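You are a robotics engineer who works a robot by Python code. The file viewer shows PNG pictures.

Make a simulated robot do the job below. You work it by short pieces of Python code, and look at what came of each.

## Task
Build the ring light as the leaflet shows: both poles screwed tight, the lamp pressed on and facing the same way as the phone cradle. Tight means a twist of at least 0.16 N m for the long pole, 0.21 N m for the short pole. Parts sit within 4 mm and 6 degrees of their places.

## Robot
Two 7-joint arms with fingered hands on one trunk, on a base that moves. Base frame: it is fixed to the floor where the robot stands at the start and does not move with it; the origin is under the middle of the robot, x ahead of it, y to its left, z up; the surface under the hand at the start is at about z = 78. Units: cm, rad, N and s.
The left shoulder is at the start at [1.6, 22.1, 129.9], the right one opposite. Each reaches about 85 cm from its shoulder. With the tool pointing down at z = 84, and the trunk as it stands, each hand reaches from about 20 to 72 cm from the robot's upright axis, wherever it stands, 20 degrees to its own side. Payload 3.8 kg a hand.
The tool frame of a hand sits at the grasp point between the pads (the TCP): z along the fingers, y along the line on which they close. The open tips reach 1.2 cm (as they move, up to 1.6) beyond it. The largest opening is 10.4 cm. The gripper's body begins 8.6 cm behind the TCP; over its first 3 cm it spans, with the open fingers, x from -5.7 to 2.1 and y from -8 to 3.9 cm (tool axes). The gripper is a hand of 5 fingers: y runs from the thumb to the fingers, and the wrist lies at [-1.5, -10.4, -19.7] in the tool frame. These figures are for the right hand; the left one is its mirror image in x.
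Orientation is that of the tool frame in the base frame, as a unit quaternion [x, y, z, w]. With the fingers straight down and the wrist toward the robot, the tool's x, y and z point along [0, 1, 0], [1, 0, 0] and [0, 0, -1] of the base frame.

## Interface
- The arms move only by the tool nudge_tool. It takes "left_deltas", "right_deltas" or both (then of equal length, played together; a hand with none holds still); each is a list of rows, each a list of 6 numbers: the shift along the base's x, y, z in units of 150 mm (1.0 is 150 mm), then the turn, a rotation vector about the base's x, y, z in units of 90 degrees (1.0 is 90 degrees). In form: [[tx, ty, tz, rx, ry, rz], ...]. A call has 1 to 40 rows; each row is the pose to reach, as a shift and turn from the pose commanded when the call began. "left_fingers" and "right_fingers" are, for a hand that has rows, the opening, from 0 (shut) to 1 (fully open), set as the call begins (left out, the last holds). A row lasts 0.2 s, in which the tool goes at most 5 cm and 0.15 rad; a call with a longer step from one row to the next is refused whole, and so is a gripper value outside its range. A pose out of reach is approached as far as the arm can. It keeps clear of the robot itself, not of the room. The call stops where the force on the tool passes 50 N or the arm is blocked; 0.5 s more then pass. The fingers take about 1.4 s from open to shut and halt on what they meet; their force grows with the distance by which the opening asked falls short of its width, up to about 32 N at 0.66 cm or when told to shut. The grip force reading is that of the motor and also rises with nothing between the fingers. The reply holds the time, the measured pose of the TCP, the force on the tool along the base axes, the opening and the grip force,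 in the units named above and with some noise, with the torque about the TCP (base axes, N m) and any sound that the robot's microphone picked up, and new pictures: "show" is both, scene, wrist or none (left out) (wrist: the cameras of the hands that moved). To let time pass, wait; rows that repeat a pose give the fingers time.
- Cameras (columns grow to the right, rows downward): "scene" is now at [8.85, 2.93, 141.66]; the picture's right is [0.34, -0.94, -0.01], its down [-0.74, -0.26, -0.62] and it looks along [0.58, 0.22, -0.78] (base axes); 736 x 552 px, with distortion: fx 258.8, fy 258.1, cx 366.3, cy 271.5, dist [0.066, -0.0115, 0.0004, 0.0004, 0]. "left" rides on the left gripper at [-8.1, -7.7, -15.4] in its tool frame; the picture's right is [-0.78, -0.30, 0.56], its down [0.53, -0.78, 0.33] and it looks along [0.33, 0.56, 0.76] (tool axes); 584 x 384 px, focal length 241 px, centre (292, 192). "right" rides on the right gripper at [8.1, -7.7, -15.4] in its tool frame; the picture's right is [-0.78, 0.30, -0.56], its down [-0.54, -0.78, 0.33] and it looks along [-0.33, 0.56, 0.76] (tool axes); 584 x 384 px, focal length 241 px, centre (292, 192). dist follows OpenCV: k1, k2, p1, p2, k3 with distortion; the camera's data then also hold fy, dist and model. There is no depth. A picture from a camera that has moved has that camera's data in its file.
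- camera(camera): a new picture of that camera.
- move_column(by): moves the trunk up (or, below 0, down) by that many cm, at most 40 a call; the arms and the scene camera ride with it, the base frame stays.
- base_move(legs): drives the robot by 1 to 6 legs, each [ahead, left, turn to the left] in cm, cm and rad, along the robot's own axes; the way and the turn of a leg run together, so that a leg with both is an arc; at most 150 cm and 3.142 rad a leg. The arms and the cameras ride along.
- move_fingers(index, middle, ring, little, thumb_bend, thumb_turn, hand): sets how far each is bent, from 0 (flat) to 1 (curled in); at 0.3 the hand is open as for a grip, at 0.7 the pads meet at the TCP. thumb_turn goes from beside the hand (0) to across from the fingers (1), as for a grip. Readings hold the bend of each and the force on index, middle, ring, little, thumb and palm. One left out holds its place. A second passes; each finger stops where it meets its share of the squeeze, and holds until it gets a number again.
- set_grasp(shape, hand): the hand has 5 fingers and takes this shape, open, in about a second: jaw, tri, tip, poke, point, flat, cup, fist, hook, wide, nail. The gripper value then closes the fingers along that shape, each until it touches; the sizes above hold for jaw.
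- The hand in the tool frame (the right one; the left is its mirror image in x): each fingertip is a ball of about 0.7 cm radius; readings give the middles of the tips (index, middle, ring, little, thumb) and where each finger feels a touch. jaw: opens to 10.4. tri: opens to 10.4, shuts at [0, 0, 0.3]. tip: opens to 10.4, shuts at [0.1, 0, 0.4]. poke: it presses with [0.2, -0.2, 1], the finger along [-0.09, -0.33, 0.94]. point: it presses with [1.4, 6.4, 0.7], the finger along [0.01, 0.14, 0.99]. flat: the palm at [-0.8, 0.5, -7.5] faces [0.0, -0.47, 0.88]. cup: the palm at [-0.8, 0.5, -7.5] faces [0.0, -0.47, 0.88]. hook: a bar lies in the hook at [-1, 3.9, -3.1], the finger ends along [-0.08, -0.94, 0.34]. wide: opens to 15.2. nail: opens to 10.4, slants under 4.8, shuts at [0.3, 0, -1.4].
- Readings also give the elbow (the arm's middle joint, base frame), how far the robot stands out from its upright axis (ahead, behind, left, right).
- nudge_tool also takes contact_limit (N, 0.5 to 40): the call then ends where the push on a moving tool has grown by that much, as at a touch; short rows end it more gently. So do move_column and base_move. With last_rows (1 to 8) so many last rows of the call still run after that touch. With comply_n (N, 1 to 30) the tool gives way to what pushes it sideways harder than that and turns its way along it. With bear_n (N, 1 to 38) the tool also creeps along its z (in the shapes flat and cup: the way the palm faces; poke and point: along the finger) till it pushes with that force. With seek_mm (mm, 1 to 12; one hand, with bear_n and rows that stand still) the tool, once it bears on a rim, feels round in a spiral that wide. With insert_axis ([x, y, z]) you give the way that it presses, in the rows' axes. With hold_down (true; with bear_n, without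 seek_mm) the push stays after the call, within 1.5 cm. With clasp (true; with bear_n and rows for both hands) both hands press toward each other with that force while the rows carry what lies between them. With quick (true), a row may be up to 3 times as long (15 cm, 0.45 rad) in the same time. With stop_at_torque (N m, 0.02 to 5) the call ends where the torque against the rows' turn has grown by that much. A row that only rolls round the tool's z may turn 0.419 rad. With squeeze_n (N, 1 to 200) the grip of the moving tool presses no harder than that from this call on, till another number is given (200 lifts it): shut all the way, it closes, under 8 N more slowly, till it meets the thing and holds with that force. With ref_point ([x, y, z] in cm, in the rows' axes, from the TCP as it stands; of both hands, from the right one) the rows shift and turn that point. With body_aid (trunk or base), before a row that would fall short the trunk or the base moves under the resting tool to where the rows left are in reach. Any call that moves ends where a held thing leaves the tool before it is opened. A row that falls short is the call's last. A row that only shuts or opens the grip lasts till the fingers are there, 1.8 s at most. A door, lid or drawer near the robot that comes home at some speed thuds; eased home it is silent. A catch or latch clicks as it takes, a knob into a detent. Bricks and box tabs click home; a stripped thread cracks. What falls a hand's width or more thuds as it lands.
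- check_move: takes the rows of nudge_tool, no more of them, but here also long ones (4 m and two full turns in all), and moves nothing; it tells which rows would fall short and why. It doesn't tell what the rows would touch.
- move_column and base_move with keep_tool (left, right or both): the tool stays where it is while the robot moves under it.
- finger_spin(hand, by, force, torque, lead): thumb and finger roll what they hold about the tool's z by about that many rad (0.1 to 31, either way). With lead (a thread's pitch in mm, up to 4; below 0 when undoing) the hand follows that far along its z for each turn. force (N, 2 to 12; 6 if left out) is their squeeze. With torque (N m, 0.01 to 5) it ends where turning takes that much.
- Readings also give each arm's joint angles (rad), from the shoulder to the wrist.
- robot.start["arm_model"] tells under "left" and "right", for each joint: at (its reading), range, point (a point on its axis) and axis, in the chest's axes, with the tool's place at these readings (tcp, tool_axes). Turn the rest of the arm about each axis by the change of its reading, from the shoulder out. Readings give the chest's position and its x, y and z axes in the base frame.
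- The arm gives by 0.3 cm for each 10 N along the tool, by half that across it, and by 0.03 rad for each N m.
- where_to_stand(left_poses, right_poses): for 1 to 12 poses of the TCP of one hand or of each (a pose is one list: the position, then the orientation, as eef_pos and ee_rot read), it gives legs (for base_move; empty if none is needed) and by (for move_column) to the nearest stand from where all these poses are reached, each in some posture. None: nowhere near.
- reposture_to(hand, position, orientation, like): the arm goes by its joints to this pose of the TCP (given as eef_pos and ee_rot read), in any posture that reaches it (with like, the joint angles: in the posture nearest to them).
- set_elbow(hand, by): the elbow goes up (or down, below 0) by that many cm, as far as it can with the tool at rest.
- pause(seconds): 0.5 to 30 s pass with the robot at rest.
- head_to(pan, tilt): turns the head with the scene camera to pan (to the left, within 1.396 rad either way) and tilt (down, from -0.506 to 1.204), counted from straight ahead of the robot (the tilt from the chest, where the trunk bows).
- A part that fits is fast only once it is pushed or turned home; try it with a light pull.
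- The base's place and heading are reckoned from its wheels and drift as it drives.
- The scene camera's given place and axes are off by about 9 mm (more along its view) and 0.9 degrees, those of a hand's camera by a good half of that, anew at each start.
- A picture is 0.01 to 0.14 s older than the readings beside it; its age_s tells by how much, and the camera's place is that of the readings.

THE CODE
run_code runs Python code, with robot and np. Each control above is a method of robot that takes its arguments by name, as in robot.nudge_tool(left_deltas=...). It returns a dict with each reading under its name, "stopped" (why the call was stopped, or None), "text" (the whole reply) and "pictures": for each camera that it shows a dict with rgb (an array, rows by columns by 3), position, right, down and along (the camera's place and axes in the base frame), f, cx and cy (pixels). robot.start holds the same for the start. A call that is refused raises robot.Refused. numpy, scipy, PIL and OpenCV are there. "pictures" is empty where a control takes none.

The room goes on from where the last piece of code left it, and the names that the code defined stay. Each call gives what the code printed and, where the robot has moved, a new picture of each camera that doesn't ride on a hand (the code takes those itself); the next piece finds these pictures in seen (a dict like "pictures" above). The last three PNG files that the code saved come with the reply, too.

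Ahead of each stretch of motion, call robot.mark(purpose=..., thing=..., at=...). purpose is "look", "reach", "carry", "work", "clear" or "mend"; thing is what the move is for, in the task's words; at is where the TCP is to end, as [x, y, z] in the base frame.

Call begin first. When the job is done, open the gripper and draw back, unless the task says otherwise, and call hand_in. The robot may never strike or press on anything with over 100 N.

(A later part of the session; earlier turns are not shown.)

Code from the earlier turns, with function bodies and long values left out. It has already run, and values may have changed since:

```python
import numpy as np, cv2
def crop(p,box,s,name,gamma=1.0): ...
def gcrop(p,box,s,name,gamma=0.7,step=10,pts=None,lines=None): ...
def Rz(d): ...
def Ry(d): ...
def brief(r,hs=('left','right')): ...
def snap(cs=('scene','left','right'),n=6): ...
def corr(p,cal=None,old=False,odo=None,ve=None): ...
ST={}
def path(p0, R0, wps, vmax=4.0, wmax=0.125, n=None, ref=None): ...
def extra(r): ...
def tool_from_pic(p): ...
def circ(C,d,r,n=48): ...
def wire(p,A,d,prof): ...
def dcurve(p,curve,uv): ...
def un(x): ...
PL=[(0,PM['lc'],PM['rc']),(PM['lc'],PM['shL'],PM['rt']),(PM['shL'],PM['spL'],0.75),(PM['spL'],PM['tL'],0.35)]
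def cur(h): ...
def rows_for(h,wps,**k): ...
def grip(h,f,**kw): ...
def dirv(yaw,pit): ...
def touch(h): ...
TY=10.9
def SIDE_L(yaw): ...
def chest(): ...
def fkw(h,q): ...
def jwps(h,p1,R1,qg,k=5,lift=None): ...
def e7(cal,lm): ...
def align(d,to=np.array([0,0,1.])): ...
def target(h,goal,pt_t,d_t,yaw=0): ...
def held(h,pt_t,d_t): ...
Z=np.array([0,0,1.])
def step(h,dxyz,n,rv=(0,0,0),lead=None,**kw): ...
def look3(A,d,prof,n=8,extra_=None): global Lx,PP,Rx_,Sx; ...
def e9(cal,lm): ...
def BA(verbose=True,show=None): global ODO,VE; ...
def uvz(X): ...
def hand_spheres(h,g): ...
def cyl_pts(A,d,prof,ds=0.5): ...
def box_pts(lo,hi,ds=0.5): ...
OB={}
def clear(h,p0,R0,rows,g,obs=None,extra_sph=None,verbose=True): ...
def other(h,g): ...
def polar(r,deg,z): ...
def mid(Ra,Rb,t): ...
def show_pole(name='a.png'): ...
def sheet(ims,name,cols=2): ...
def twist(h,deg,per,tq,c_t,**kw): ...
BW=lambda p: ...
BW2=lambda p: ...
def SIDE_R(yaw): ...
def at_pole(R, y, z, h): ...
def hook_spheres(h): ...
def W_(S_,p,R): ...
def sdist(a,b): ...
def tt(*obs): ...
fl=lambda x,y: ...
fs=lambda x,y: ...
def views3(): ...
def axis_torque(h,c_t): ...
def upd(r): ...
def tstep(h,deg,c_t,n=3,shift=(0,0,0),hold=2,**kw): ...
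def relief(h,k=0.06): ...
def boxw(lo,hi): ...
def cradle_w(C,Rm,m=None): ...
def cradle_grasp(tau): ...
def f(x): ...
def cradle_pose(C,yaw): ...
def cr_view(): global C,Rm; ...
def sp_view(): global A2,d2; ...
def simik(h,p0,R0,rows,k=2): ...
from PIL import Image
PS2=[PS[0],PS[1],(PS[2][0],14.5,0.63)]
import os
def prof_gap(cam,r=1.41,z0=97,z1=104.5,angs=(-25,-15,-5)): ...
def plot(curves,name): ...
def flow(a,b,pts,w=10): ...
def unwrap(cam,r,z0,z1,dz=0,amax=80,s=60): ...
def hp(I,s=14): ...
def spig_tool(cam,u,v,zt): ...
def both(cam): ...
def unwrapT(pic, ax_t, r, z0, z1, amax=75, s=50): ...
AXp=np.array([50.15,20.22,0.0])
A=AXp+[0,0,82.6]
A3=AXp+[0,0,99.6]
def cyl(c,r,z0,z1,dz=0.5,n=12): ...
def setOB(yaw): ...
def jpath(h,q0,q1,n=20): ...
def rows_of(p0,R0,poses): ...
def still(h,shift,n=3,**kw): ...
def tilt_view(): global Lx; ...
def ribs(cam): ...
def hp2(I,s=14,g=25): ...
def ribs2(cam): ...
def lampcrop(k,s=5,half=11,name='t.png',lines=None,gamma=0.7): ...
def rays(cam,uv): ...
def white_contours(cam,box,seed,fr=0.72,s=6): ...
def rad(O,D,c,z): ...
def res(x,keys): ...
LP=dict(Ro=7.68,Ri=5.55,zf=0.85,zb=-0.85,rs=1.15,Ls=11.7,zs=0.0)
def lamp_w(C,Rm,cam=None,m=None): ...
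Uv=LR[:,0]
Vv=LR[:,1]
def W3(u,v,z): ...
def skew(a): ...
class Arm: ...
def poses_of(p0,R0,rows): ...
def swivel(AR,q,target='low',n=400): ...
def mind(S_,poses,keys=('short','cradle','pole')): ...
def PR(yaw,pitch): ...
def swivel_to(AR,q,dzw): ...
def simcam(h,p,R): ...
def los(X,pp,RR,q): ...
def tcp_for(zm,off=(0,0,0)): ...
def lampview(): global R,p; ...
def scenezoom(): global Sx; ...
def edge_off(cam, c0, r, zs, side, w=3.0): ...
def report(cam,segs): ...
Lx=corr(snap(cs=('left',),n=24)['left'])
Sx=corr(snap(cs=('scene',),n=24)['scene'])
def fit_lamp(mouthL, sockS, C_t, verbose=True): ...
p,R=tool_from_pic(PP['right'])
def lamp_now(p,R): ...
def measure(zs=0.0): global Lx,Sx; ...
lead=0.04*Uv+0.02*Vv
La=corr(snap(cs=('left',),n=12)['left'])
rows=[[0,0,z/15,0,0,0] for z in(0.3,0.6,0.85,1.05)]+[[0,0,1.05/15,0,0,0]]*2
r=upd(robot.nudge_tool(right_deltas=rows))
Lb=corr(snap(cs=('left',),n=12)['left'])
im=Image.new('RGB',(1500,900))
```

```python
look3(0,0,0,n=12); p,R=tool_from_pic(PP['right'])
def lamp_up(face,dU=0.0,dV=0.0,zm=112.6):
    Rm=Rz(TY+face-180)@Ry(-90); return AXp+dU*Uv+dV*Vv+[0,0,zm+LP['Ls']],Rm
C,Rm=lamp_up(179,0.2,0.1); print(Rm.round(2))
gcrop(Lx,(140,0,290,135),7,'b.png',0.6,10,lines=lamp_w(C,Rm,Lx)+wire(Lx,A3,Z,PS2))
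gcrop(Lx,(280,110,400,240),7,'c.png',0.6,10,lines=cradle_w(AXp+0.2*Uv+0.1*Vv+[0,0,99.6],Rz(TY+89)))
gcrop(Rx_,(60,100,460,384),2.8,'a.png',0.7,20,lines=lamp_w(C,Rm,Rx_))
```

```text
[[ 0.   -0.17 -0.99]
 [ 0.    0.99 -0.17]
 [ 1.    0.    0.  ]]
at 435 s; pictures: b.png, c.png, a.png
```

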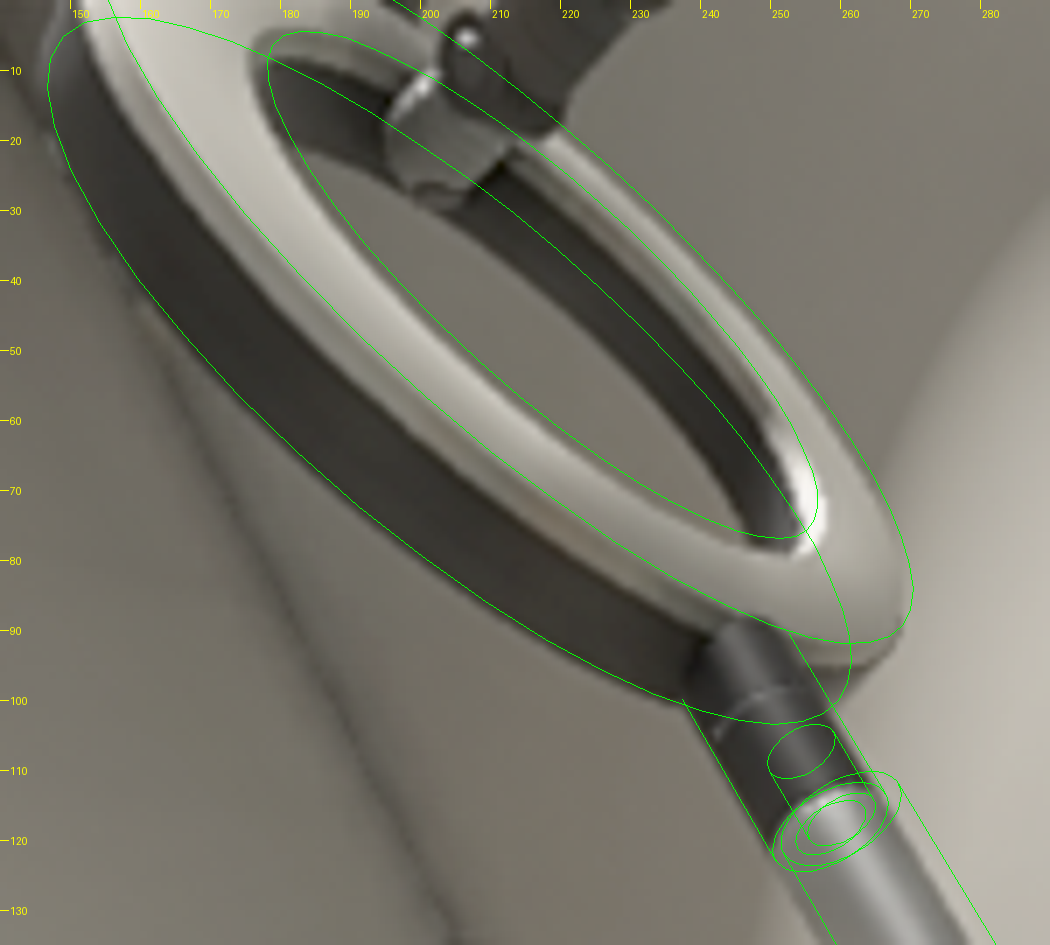

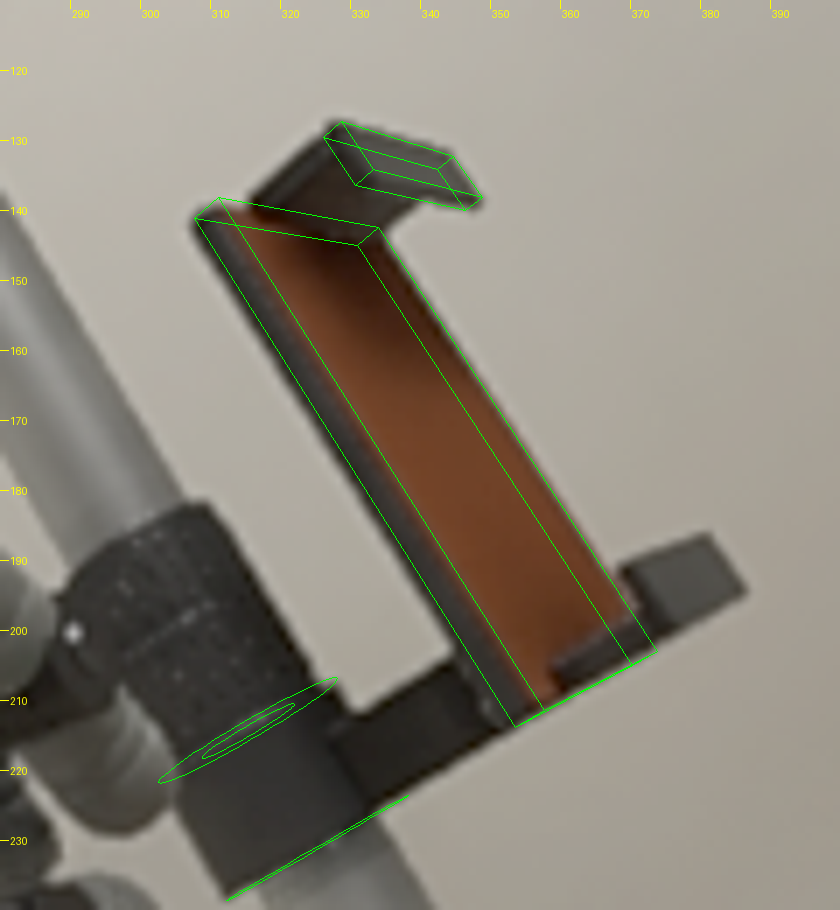

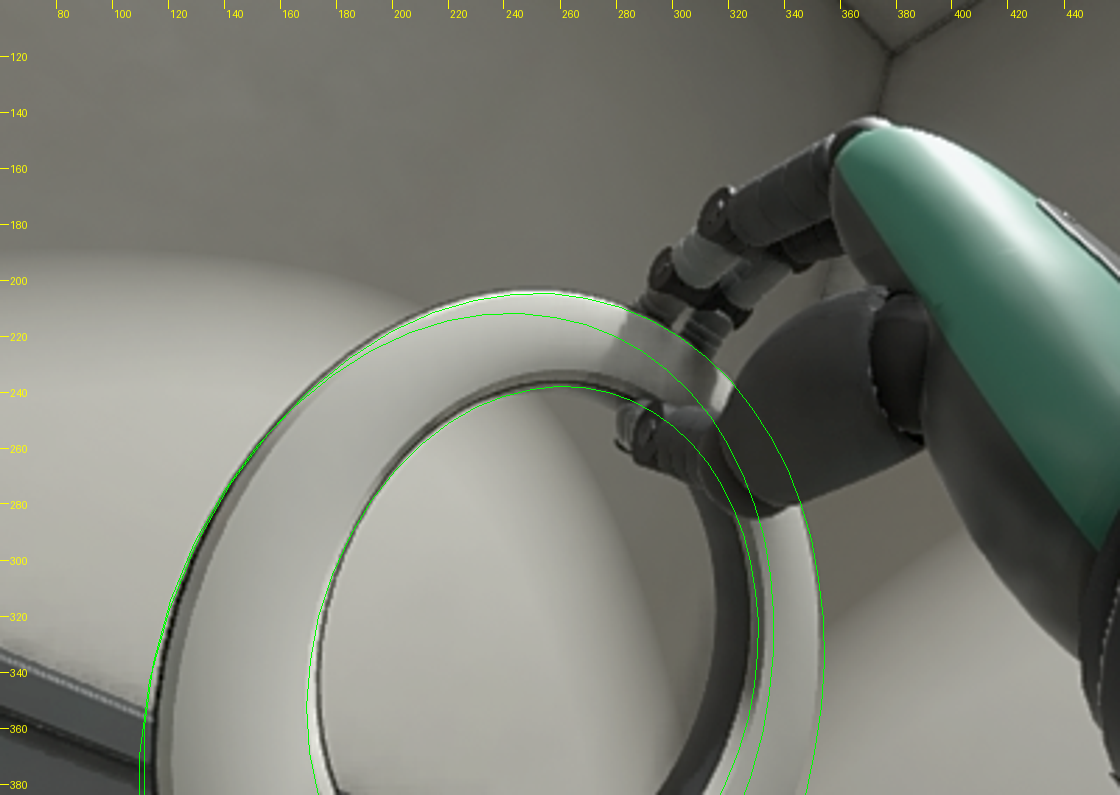

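```python
AR=Arm('right'); p,R=cur('right'); pL,RL=cur('left')
rel=np.array([-0.13,-0.08,-0.22])
p1=p+rel
Wr=[(p1-4.0*R[:,2],R),(W3(45.5,4.5,128.5),mid(R,PR(0,80),0.6)),(W3(45,-1.0,124.5),PR(0,80))]
rw=path(p,R,[(p1,R)]+Wr,vmax=2.6); PS_=poses_of(p,R,rw); o=AR.follow(ST['right_joint angles'],PS_,pull=0.05); print(o[:,7].round(0),o[-1].round(2))
th=np.linspace(0,2*np.pi,90,endpoint=False)
OB['lamp']=np.vstack([C+np.outer(np.cos(th)*r_,Rm[:,0])+np.outer(np.sin(th)*r_,Rm[:,1])+z_*Rm[:,2] for r_ in(5.42,6.6,7.83) for z_ in(-1,1)])
print('clr',mind(hand_spheres('right',5.6),PS_,keys=('lamp','short','cradle')).round(1))
rwl=path(pL,RL,[(pL-8*np.array([RL[0,2],RL[1,2],0])+[0,0,1.5],RL)],n=len(rw))
ck=robot.check_move(right_deltas=rw,left_deltas=rwl)['text']; print(ck[:200])
```

```text
[-16. -16. -16. -18. -20. -22. -24. -26. -27. -28.] [  0.01   0.7   -0.6    2.51  -1.24  -0.9    1.38 -27.75   0.02  -2.53]
clr [1.3 1.7 3.2 4.1 4.8 5.4 5.7 6.  6.3 6.4]
every row is in reach
left fingertips at the last pose, as now bent (base frame): [[44.5, 33.3, 100.9], [46.1, 33.9, 100.9], [45.5, 40.2, 101.8], [46.3, 41.2, 101.9], [45.0, 34.3, 99.3]]
right fingert
at 435 s; pictures: scene
```

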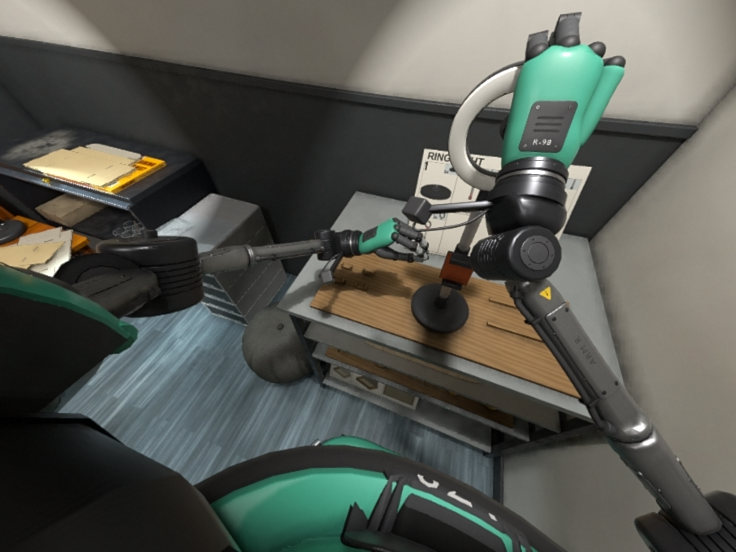

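```python
HO=hand_spheres('right',5.6)
for nm,Wr in (('straight',[(p1-10*R[:,2],R)]),('up',[(p1-4.5*R[:,2],R),(W3(43,9,135),PR(0,95))]),('right-up',[(p1-4.5*R[:,2],R),(W3(46,3,136),PR(-5,100))]),('right yaw',[(p1-4.5*R[:,2],R),(W3(47,-2,131),PR(-18,90))]),('right yaw2',[(p1-4.5*R[:,2],R),(W3(47.5,2,131),PR(-10,90)),(W3(49,-8,130),PR(-22,90))])):
    rw=path(p,R,[(p1,R)]+Wr,vmax=2.6); PS_=poses_of(p,R,rw); o=AR.follow(ST['right_joint angles'],PS_,pull=0.05); print(nm,o[:,7].round(0),o[-1].round(2),'\n  clr',mind(HO,PS_,keys=('lamp','short','cradle')).round(1))
```

```text
straight [-16. -16. -17. -17. -17. -17.] [  0.32   0.31  -0.95   2.39  -1.38  -0.97   1.02 -16.86   0.     8.78] 
  clr [1.3 1.4 2.7 4.9 7.3 8.5]
up [-16. -16. -16. -17. -17. -17. -18.] [  0.36   0.33  -0.89   2.4   -1.43  -0.93   1.15 -17.53   0.     7.5 ] 
  clr [1.3 1.6 3.3 4.7 6.1 7.3 7.8]
right-up [-16. -16. -16. -17. -18. -20. -21. -22.] [  0.37   0.46  -0.74   2.37  -1.47  -0.91   1.32 -21.59   0.     3.04] 
  clr [1.3 1.9 3.3 3.4 3.6 4.  4.8 5.5]
right yaw [-16. -16. -16. -16. -16. -17. -19. -20. -21.] [  0.26   0.44  -0.7    2.37  -1.44  -1.07   1.16 -21.05   0.     2.67] 
  clr [1.3 2.1 3.3 3.3 3.3 3.5 3.9 5.4 6.3]
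right yaw2 [-16. -16. -16. -17. -18. -19. -21. -22. -22. -23. -24. -24.] [  0.2    0.55  -0.55   2.35  -1.4   -1.06   1.26 -24.15   0.    -2.  ] 
  clr [ 1.3  2.   3.3  3.3  3.2  3.4  3.9  5.1  6.5  8.2  9.5 10. ]
at 435 s; pictures: none, as the robot has not moved
```

```python
robot.mark(purpose='clear',thing='lamp',at=list(p1-11*R[:,2]))
r=upd(robot.nudge_tool(right_deltas=[list(rel/15)+[0,0,0]]*3,right_fingers=0.55)); brief(r,('right',)); extra(r); touch('right')
if r['stopped'] is None and r['right_finger_gap']>4.5 and max(r['right_finger forces'])<0.6:
    p,R=cur('right'); pL,RL=cur('left')
    rw=path(p,R,[(p-11*R[:,2],R)],vmax=2.4); rwl=path(pL,RL,[(pL-8*np.array([RL[0,2],RL[1,2],0])+[0,0,3],RL)],n=len(rw))
    ck=robot.check_move(right_deltas=rw,left_deltas=rwl)['text']; print(ck[:40])
    if ck.startswith('every row'):
        r=upd(robot.nudge_tool(right_deltas=rw,left_deltas=rwl,left_fingers=0.5)); brief(r); extra(r); print(uvz(np.array(ST['right_elbow'])))
look3(0,0,0,n=12); C,Rm=lamp_up(179,0.1,0.05)
Image.fromarray(PP['left']['rgb']).resize((1460,960),Image.LANCZOS).save('l.png')
gcrop(Lx,(160,0,400,330),3.3,'b.png',0.6,20,lines=lamp_w(C,Rm,Lx)+wire(Lx,A3,Z,PS2)+wire(Lx,A,Z,PL)+cradle_w(AXp+0.1*Uv+0.05*Vv+[0,0,99.6],Rz(TY+89)))
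gcrop(Rx_,(0,0,584,384),2,'a.png',0.7,50,lines=lamp_w(C,Rm,Rx_))
```

```text
t 435.9 stopped: None
  right pos [49.93, 20.39, 130.79] q [0.436, 0.568, 0.514, 0.472] F [-0.3, 0.1, -0.1] T [0.03, -0.01, 0.01] gap 4.38 grip 0.0
    joints [0.473, 0.264, -0.81, 2.108, -1.302, -0.841, 1.18] elbow [20.96, -12.18, 104.98] ff [0.0, 0.0, 0.0, 0.0, 0.0, 0.0]
  >> right joints allow a turn about the tool's z of: [0.873, -5.585]
  >> stops so far: 1
  gap 4.38 grip 0.0 ff [0.0, 0.0, 0.0, 0.0, 0.0, 0.0] 
  tips [[0.92, 2.98, 0.39], [-0.81, 3.14, 0.44], [-2.42, -0.56, -6.04], [-3.69, -0.78, -6.66], [0.0, -3.32, 0.25]] 
  touch None
at 436 s; pictures: scene, l.png, b.png, a.png
```

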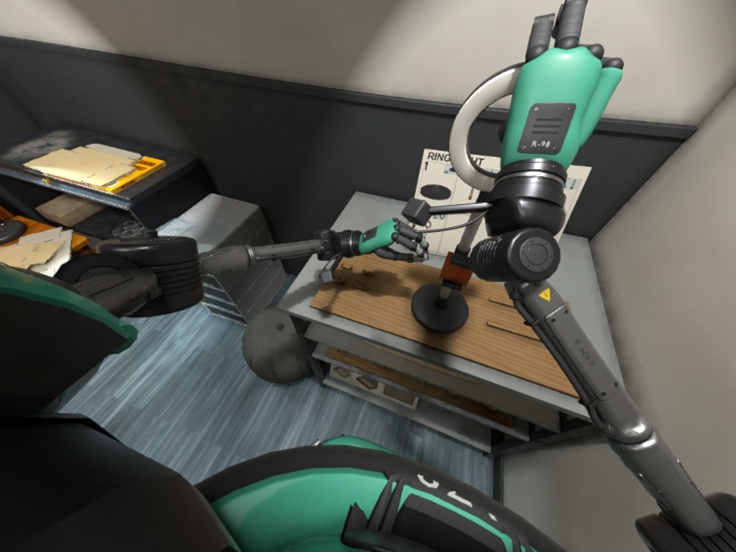

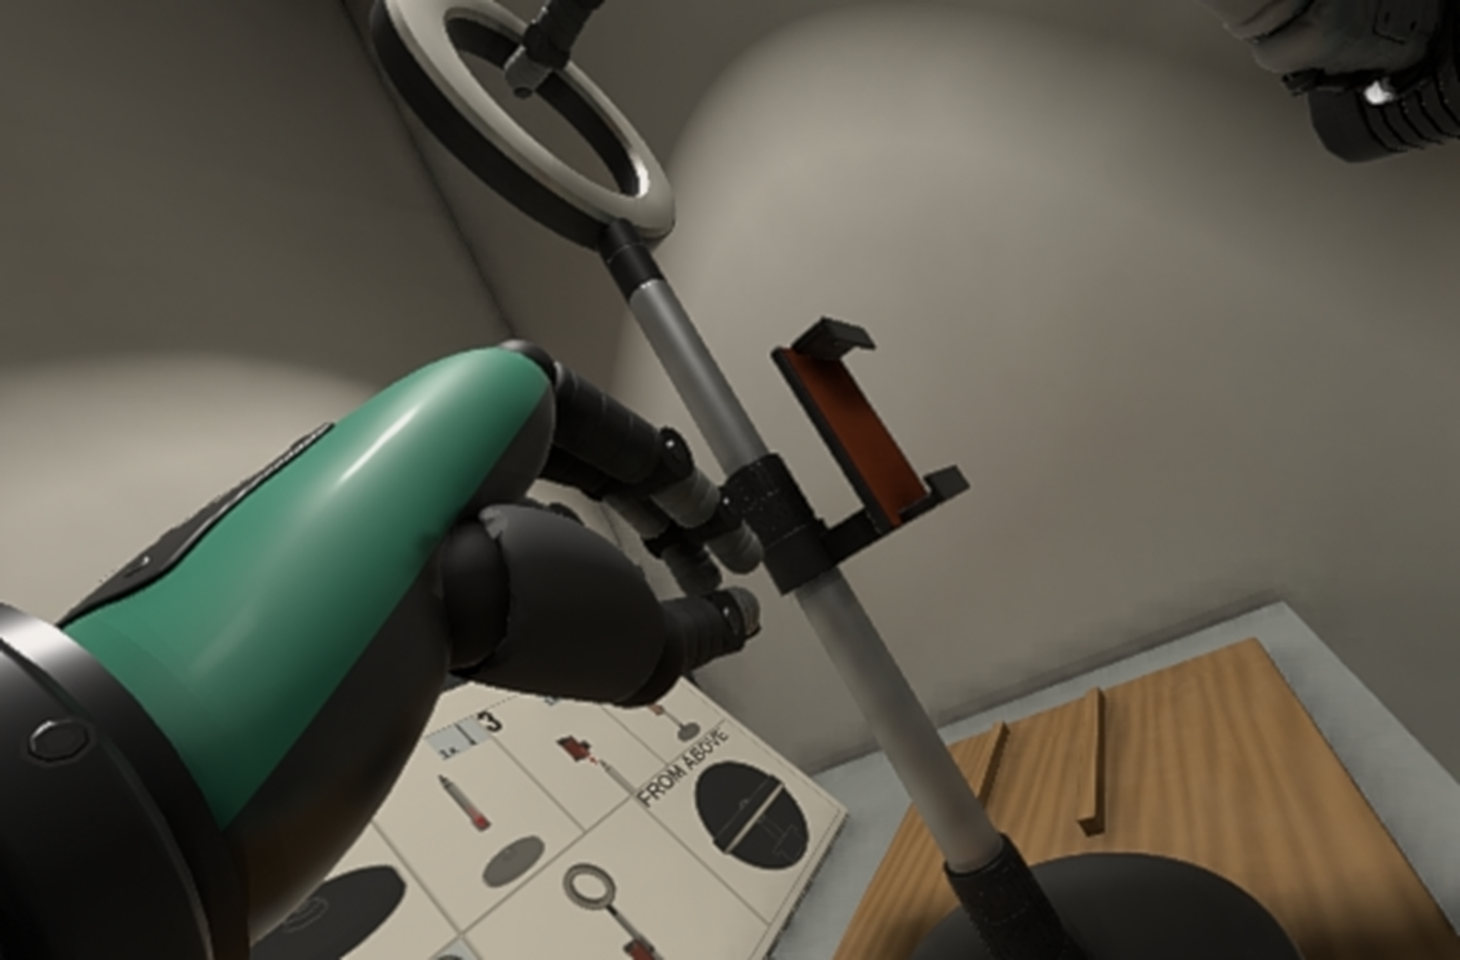

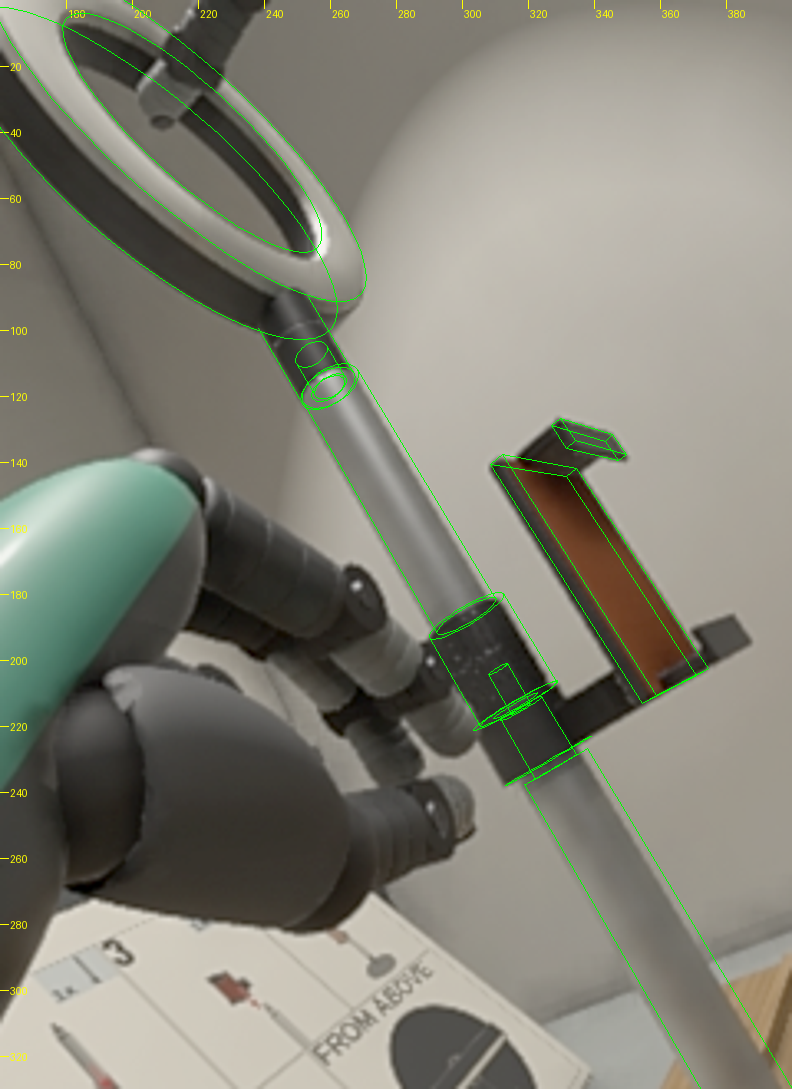

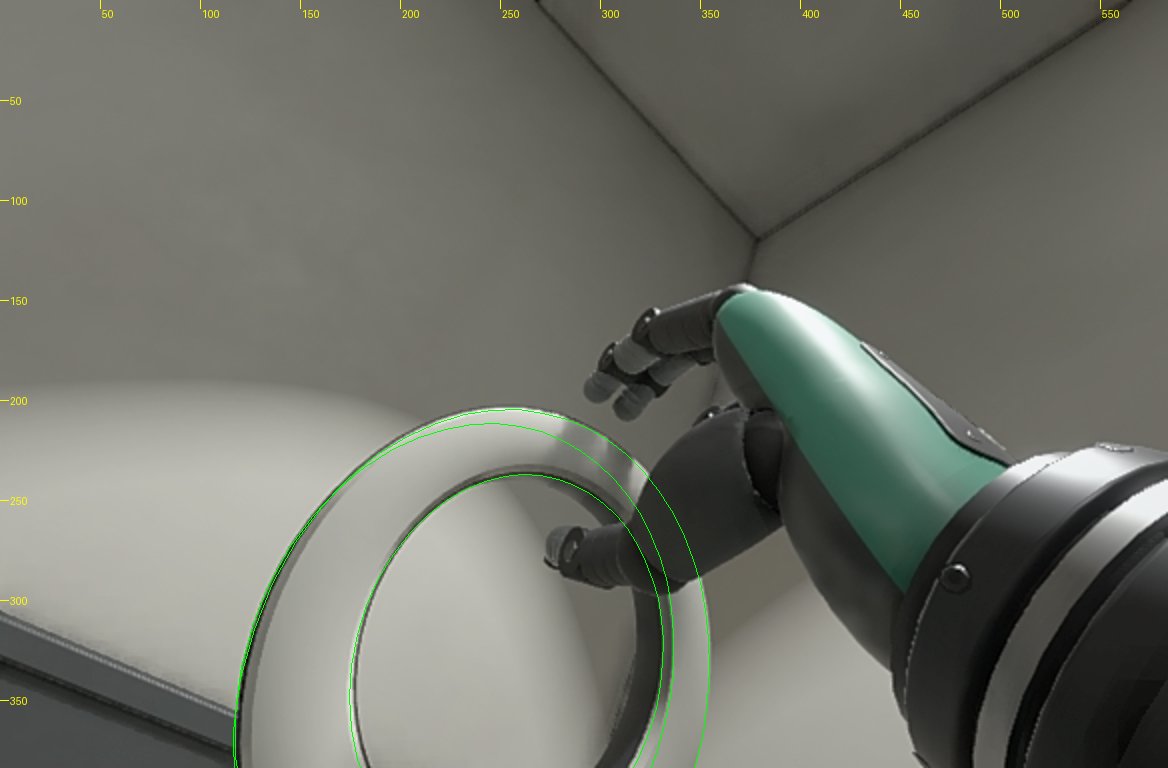

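```python
p,R=cur('right'); pL,RL=cur('left')
robot.mark(purpose='clear',thing='lamp',at=list(p-11*R[:,2]))
rw=path(p,R,[(p-11*R[:,2],R)],vmax=2.4); rwl=path(pL,RL,[(pL-8*np.array([RL[0,2],RL[1,2],0])+[0,0,3],RL)],n=len(rw))
ck=robot.check_move(right_deltas=rw,left_deltas=rwl)['text']; print(ck[:40])
if ck.startswith('every row'):
    r=upd(robot.nudge_tool(right_deltas=rw,left_deltas=rwl,left_fingers=0.5)); brief(r); extra(r); print(uvz(np.array(ST['right_elbow'])))
look3(0,0,0,n=12); C,Rm=lamp_up(179,0.1,0.05)
Image.fromarray((255*(PP['left']['rgb']/255)**0.75).astype(np.uint8)).resize((1460,960),Image.LANCZOS).save('l.png')
gcrop(Lx,(180,10,420,330),3.3,'b.png',0.6,20,lines=lamp_w(C,Rm,Lx)+wire(Lx,A3,Z,PS2)+wire(Lx,A,Z,PL)+cradle_w(AXp+0.1*Uv+0.05*Vv+[0,0,99.6],Rz(TY+89)))
gcrop(Rx_,(0,0,584,384),2,'a.png',0.7,50,lines=lamp_w(C,Rm,Rx_))
```

```text
every row is in reach
left fingertips at
t 438.0 stopped: None
  left pos [45.08, 34.2, 101.64] q [0.819, 0.151, 0.102, 0.544] F [0.9, -0.5, 0.7] T [0.02, -0.02, 0.03] gap 5.06 grip 0.1
    joints [0.845, 0.834, -1.307, 1.138, 0.133, 1.269, 0.956] elbow [9.66, 56.54, 115.73] ff [0.1, 0.0, 0.1, 0.1, 0.0, 0.0]
  right pos [39.16, 18.4, 131.3] q [0.437, 0.567, 0.514, 0.473] F [-0.5, 0.0, 0.5] T [0.01, -0.02, 0.02] gap 5.78 grip 0.1
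    joints [0.291, 0.305, -0.96, 2.417, -1.4, -0.96, 0.998] elbow [15.99, -14.21, 103.0] ff [0.0, 0.0, 0.1, 0.0, 0.0, 0.1]
  >> left joints allow a turn about the tool's z of: [6.283, -4.363]
  >> right joints allow a turn about the tool's z of: [1.047, -0.349]
  >> stops so far: 1
[ 13.014 -16.977 103.   ]
at 438 s; pictures: scene, l.png, b.png, a.png
```

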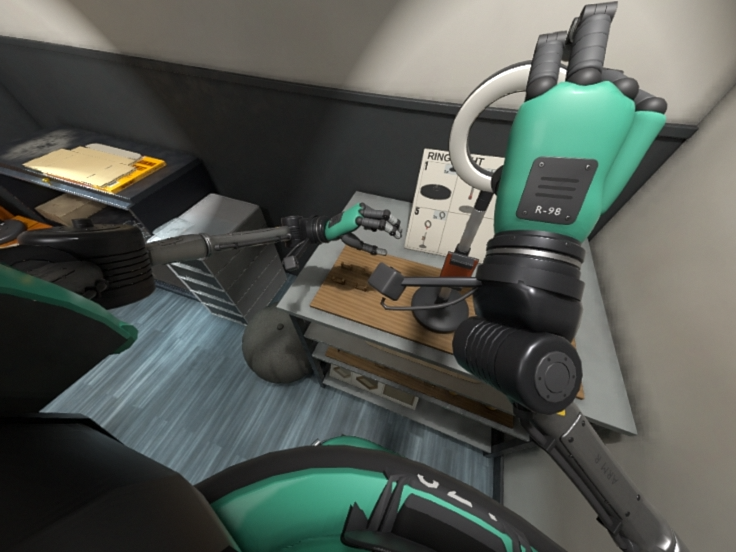

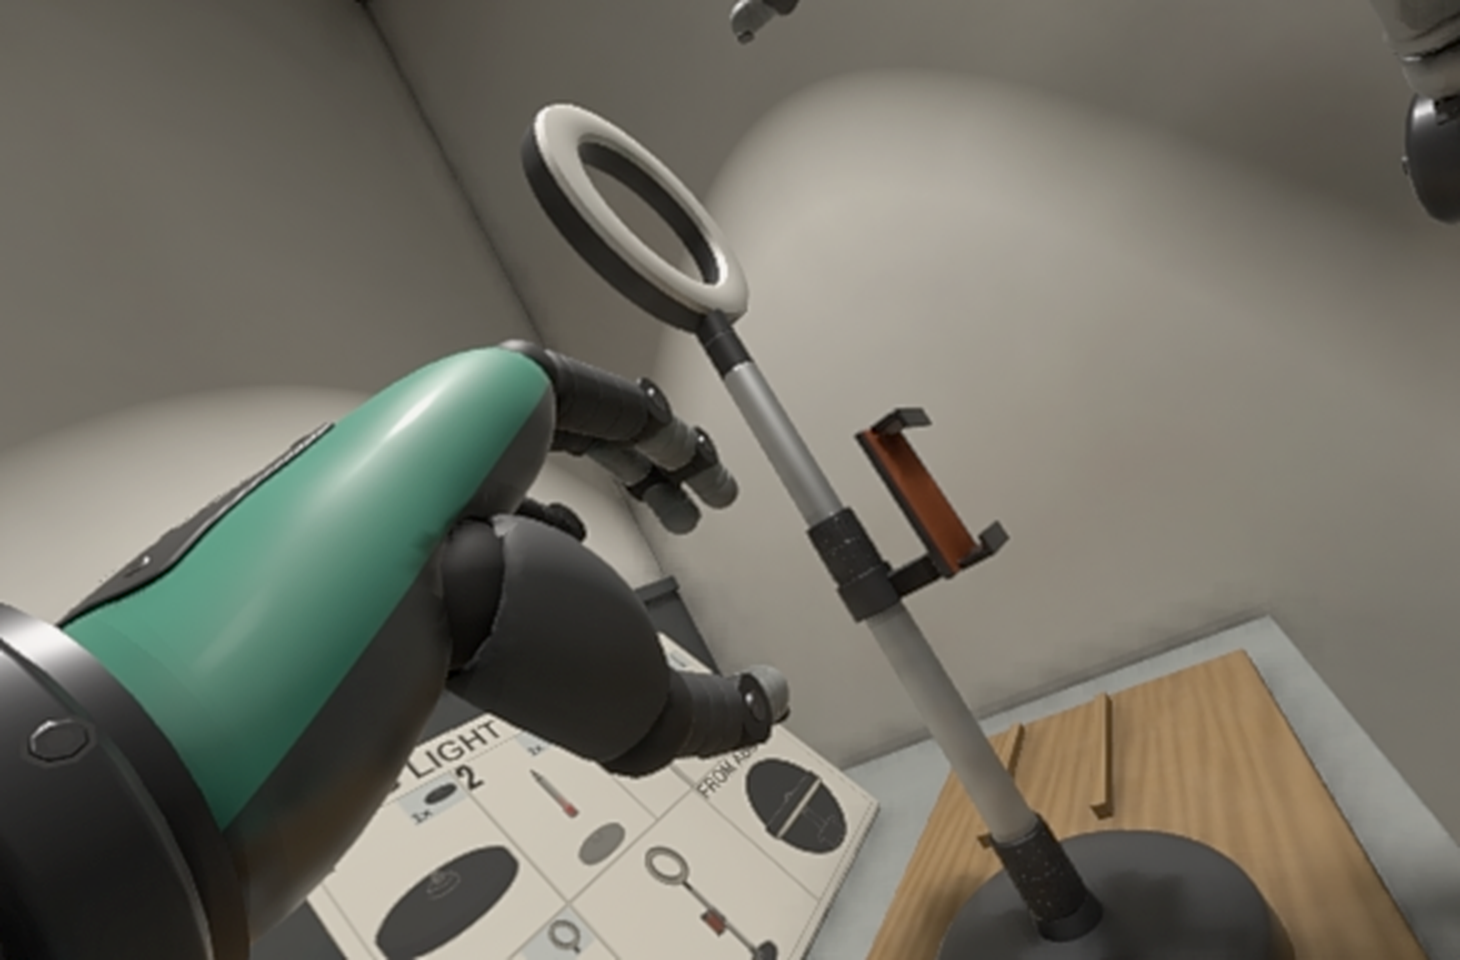

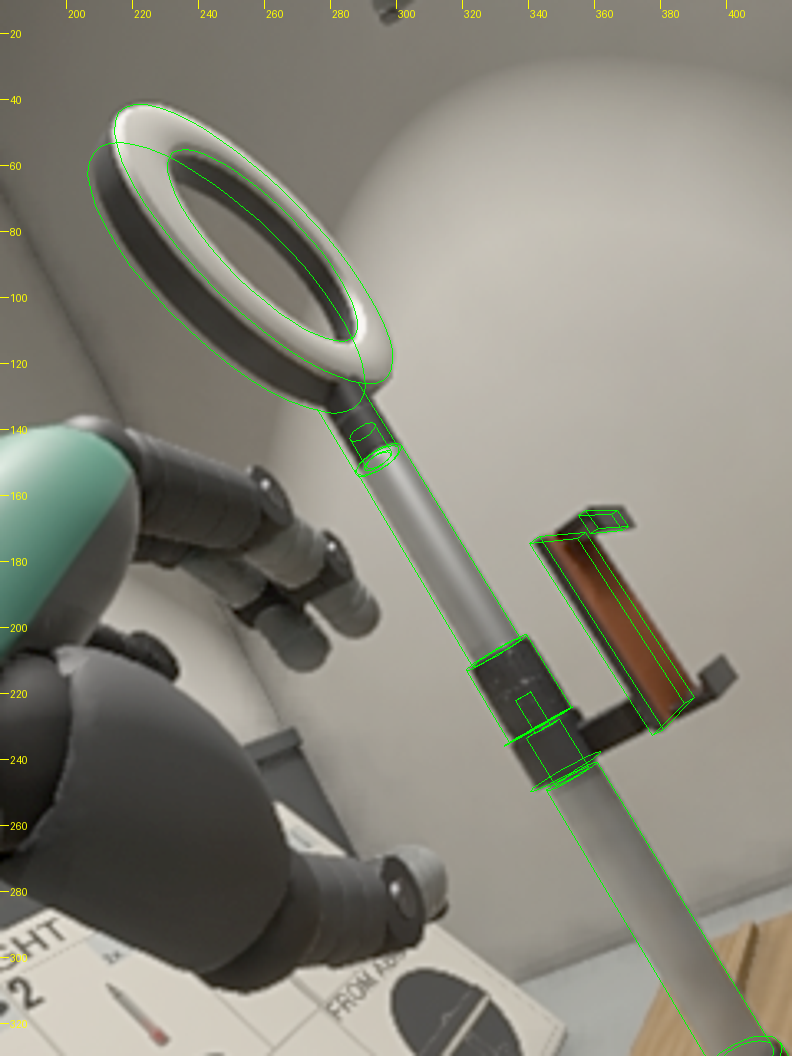

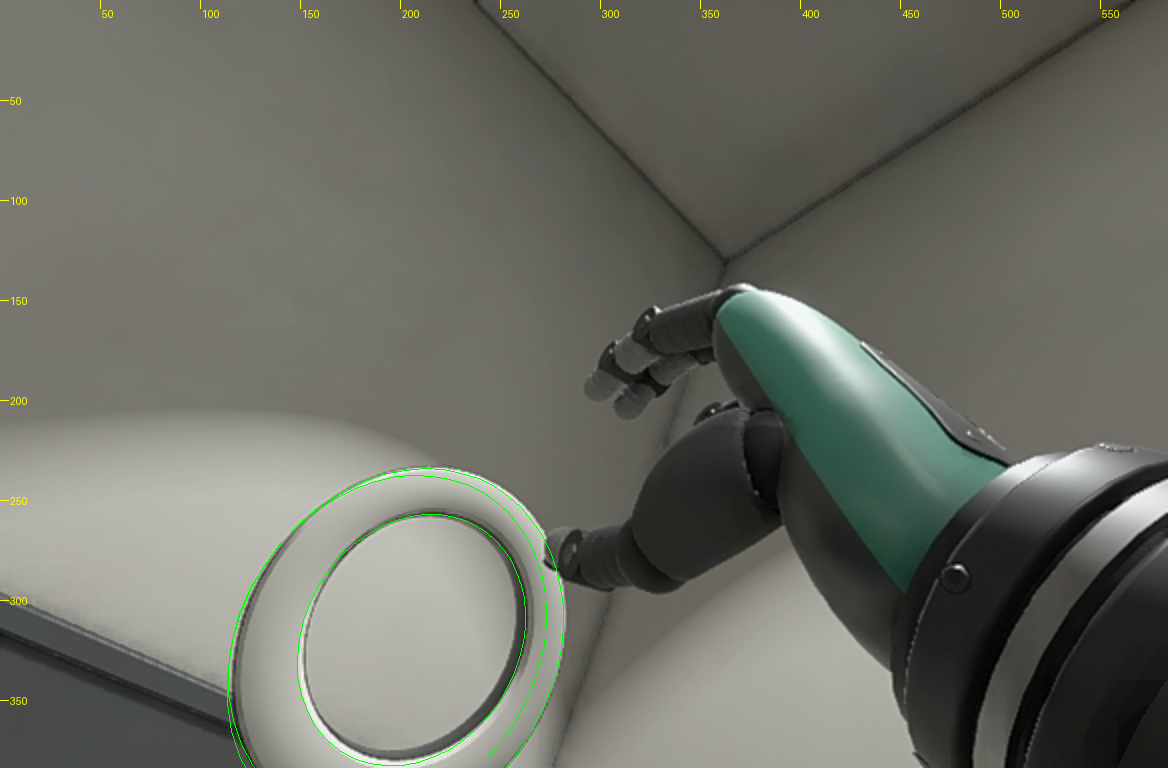

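Request:
hand_in()

```text
Handed in.
```

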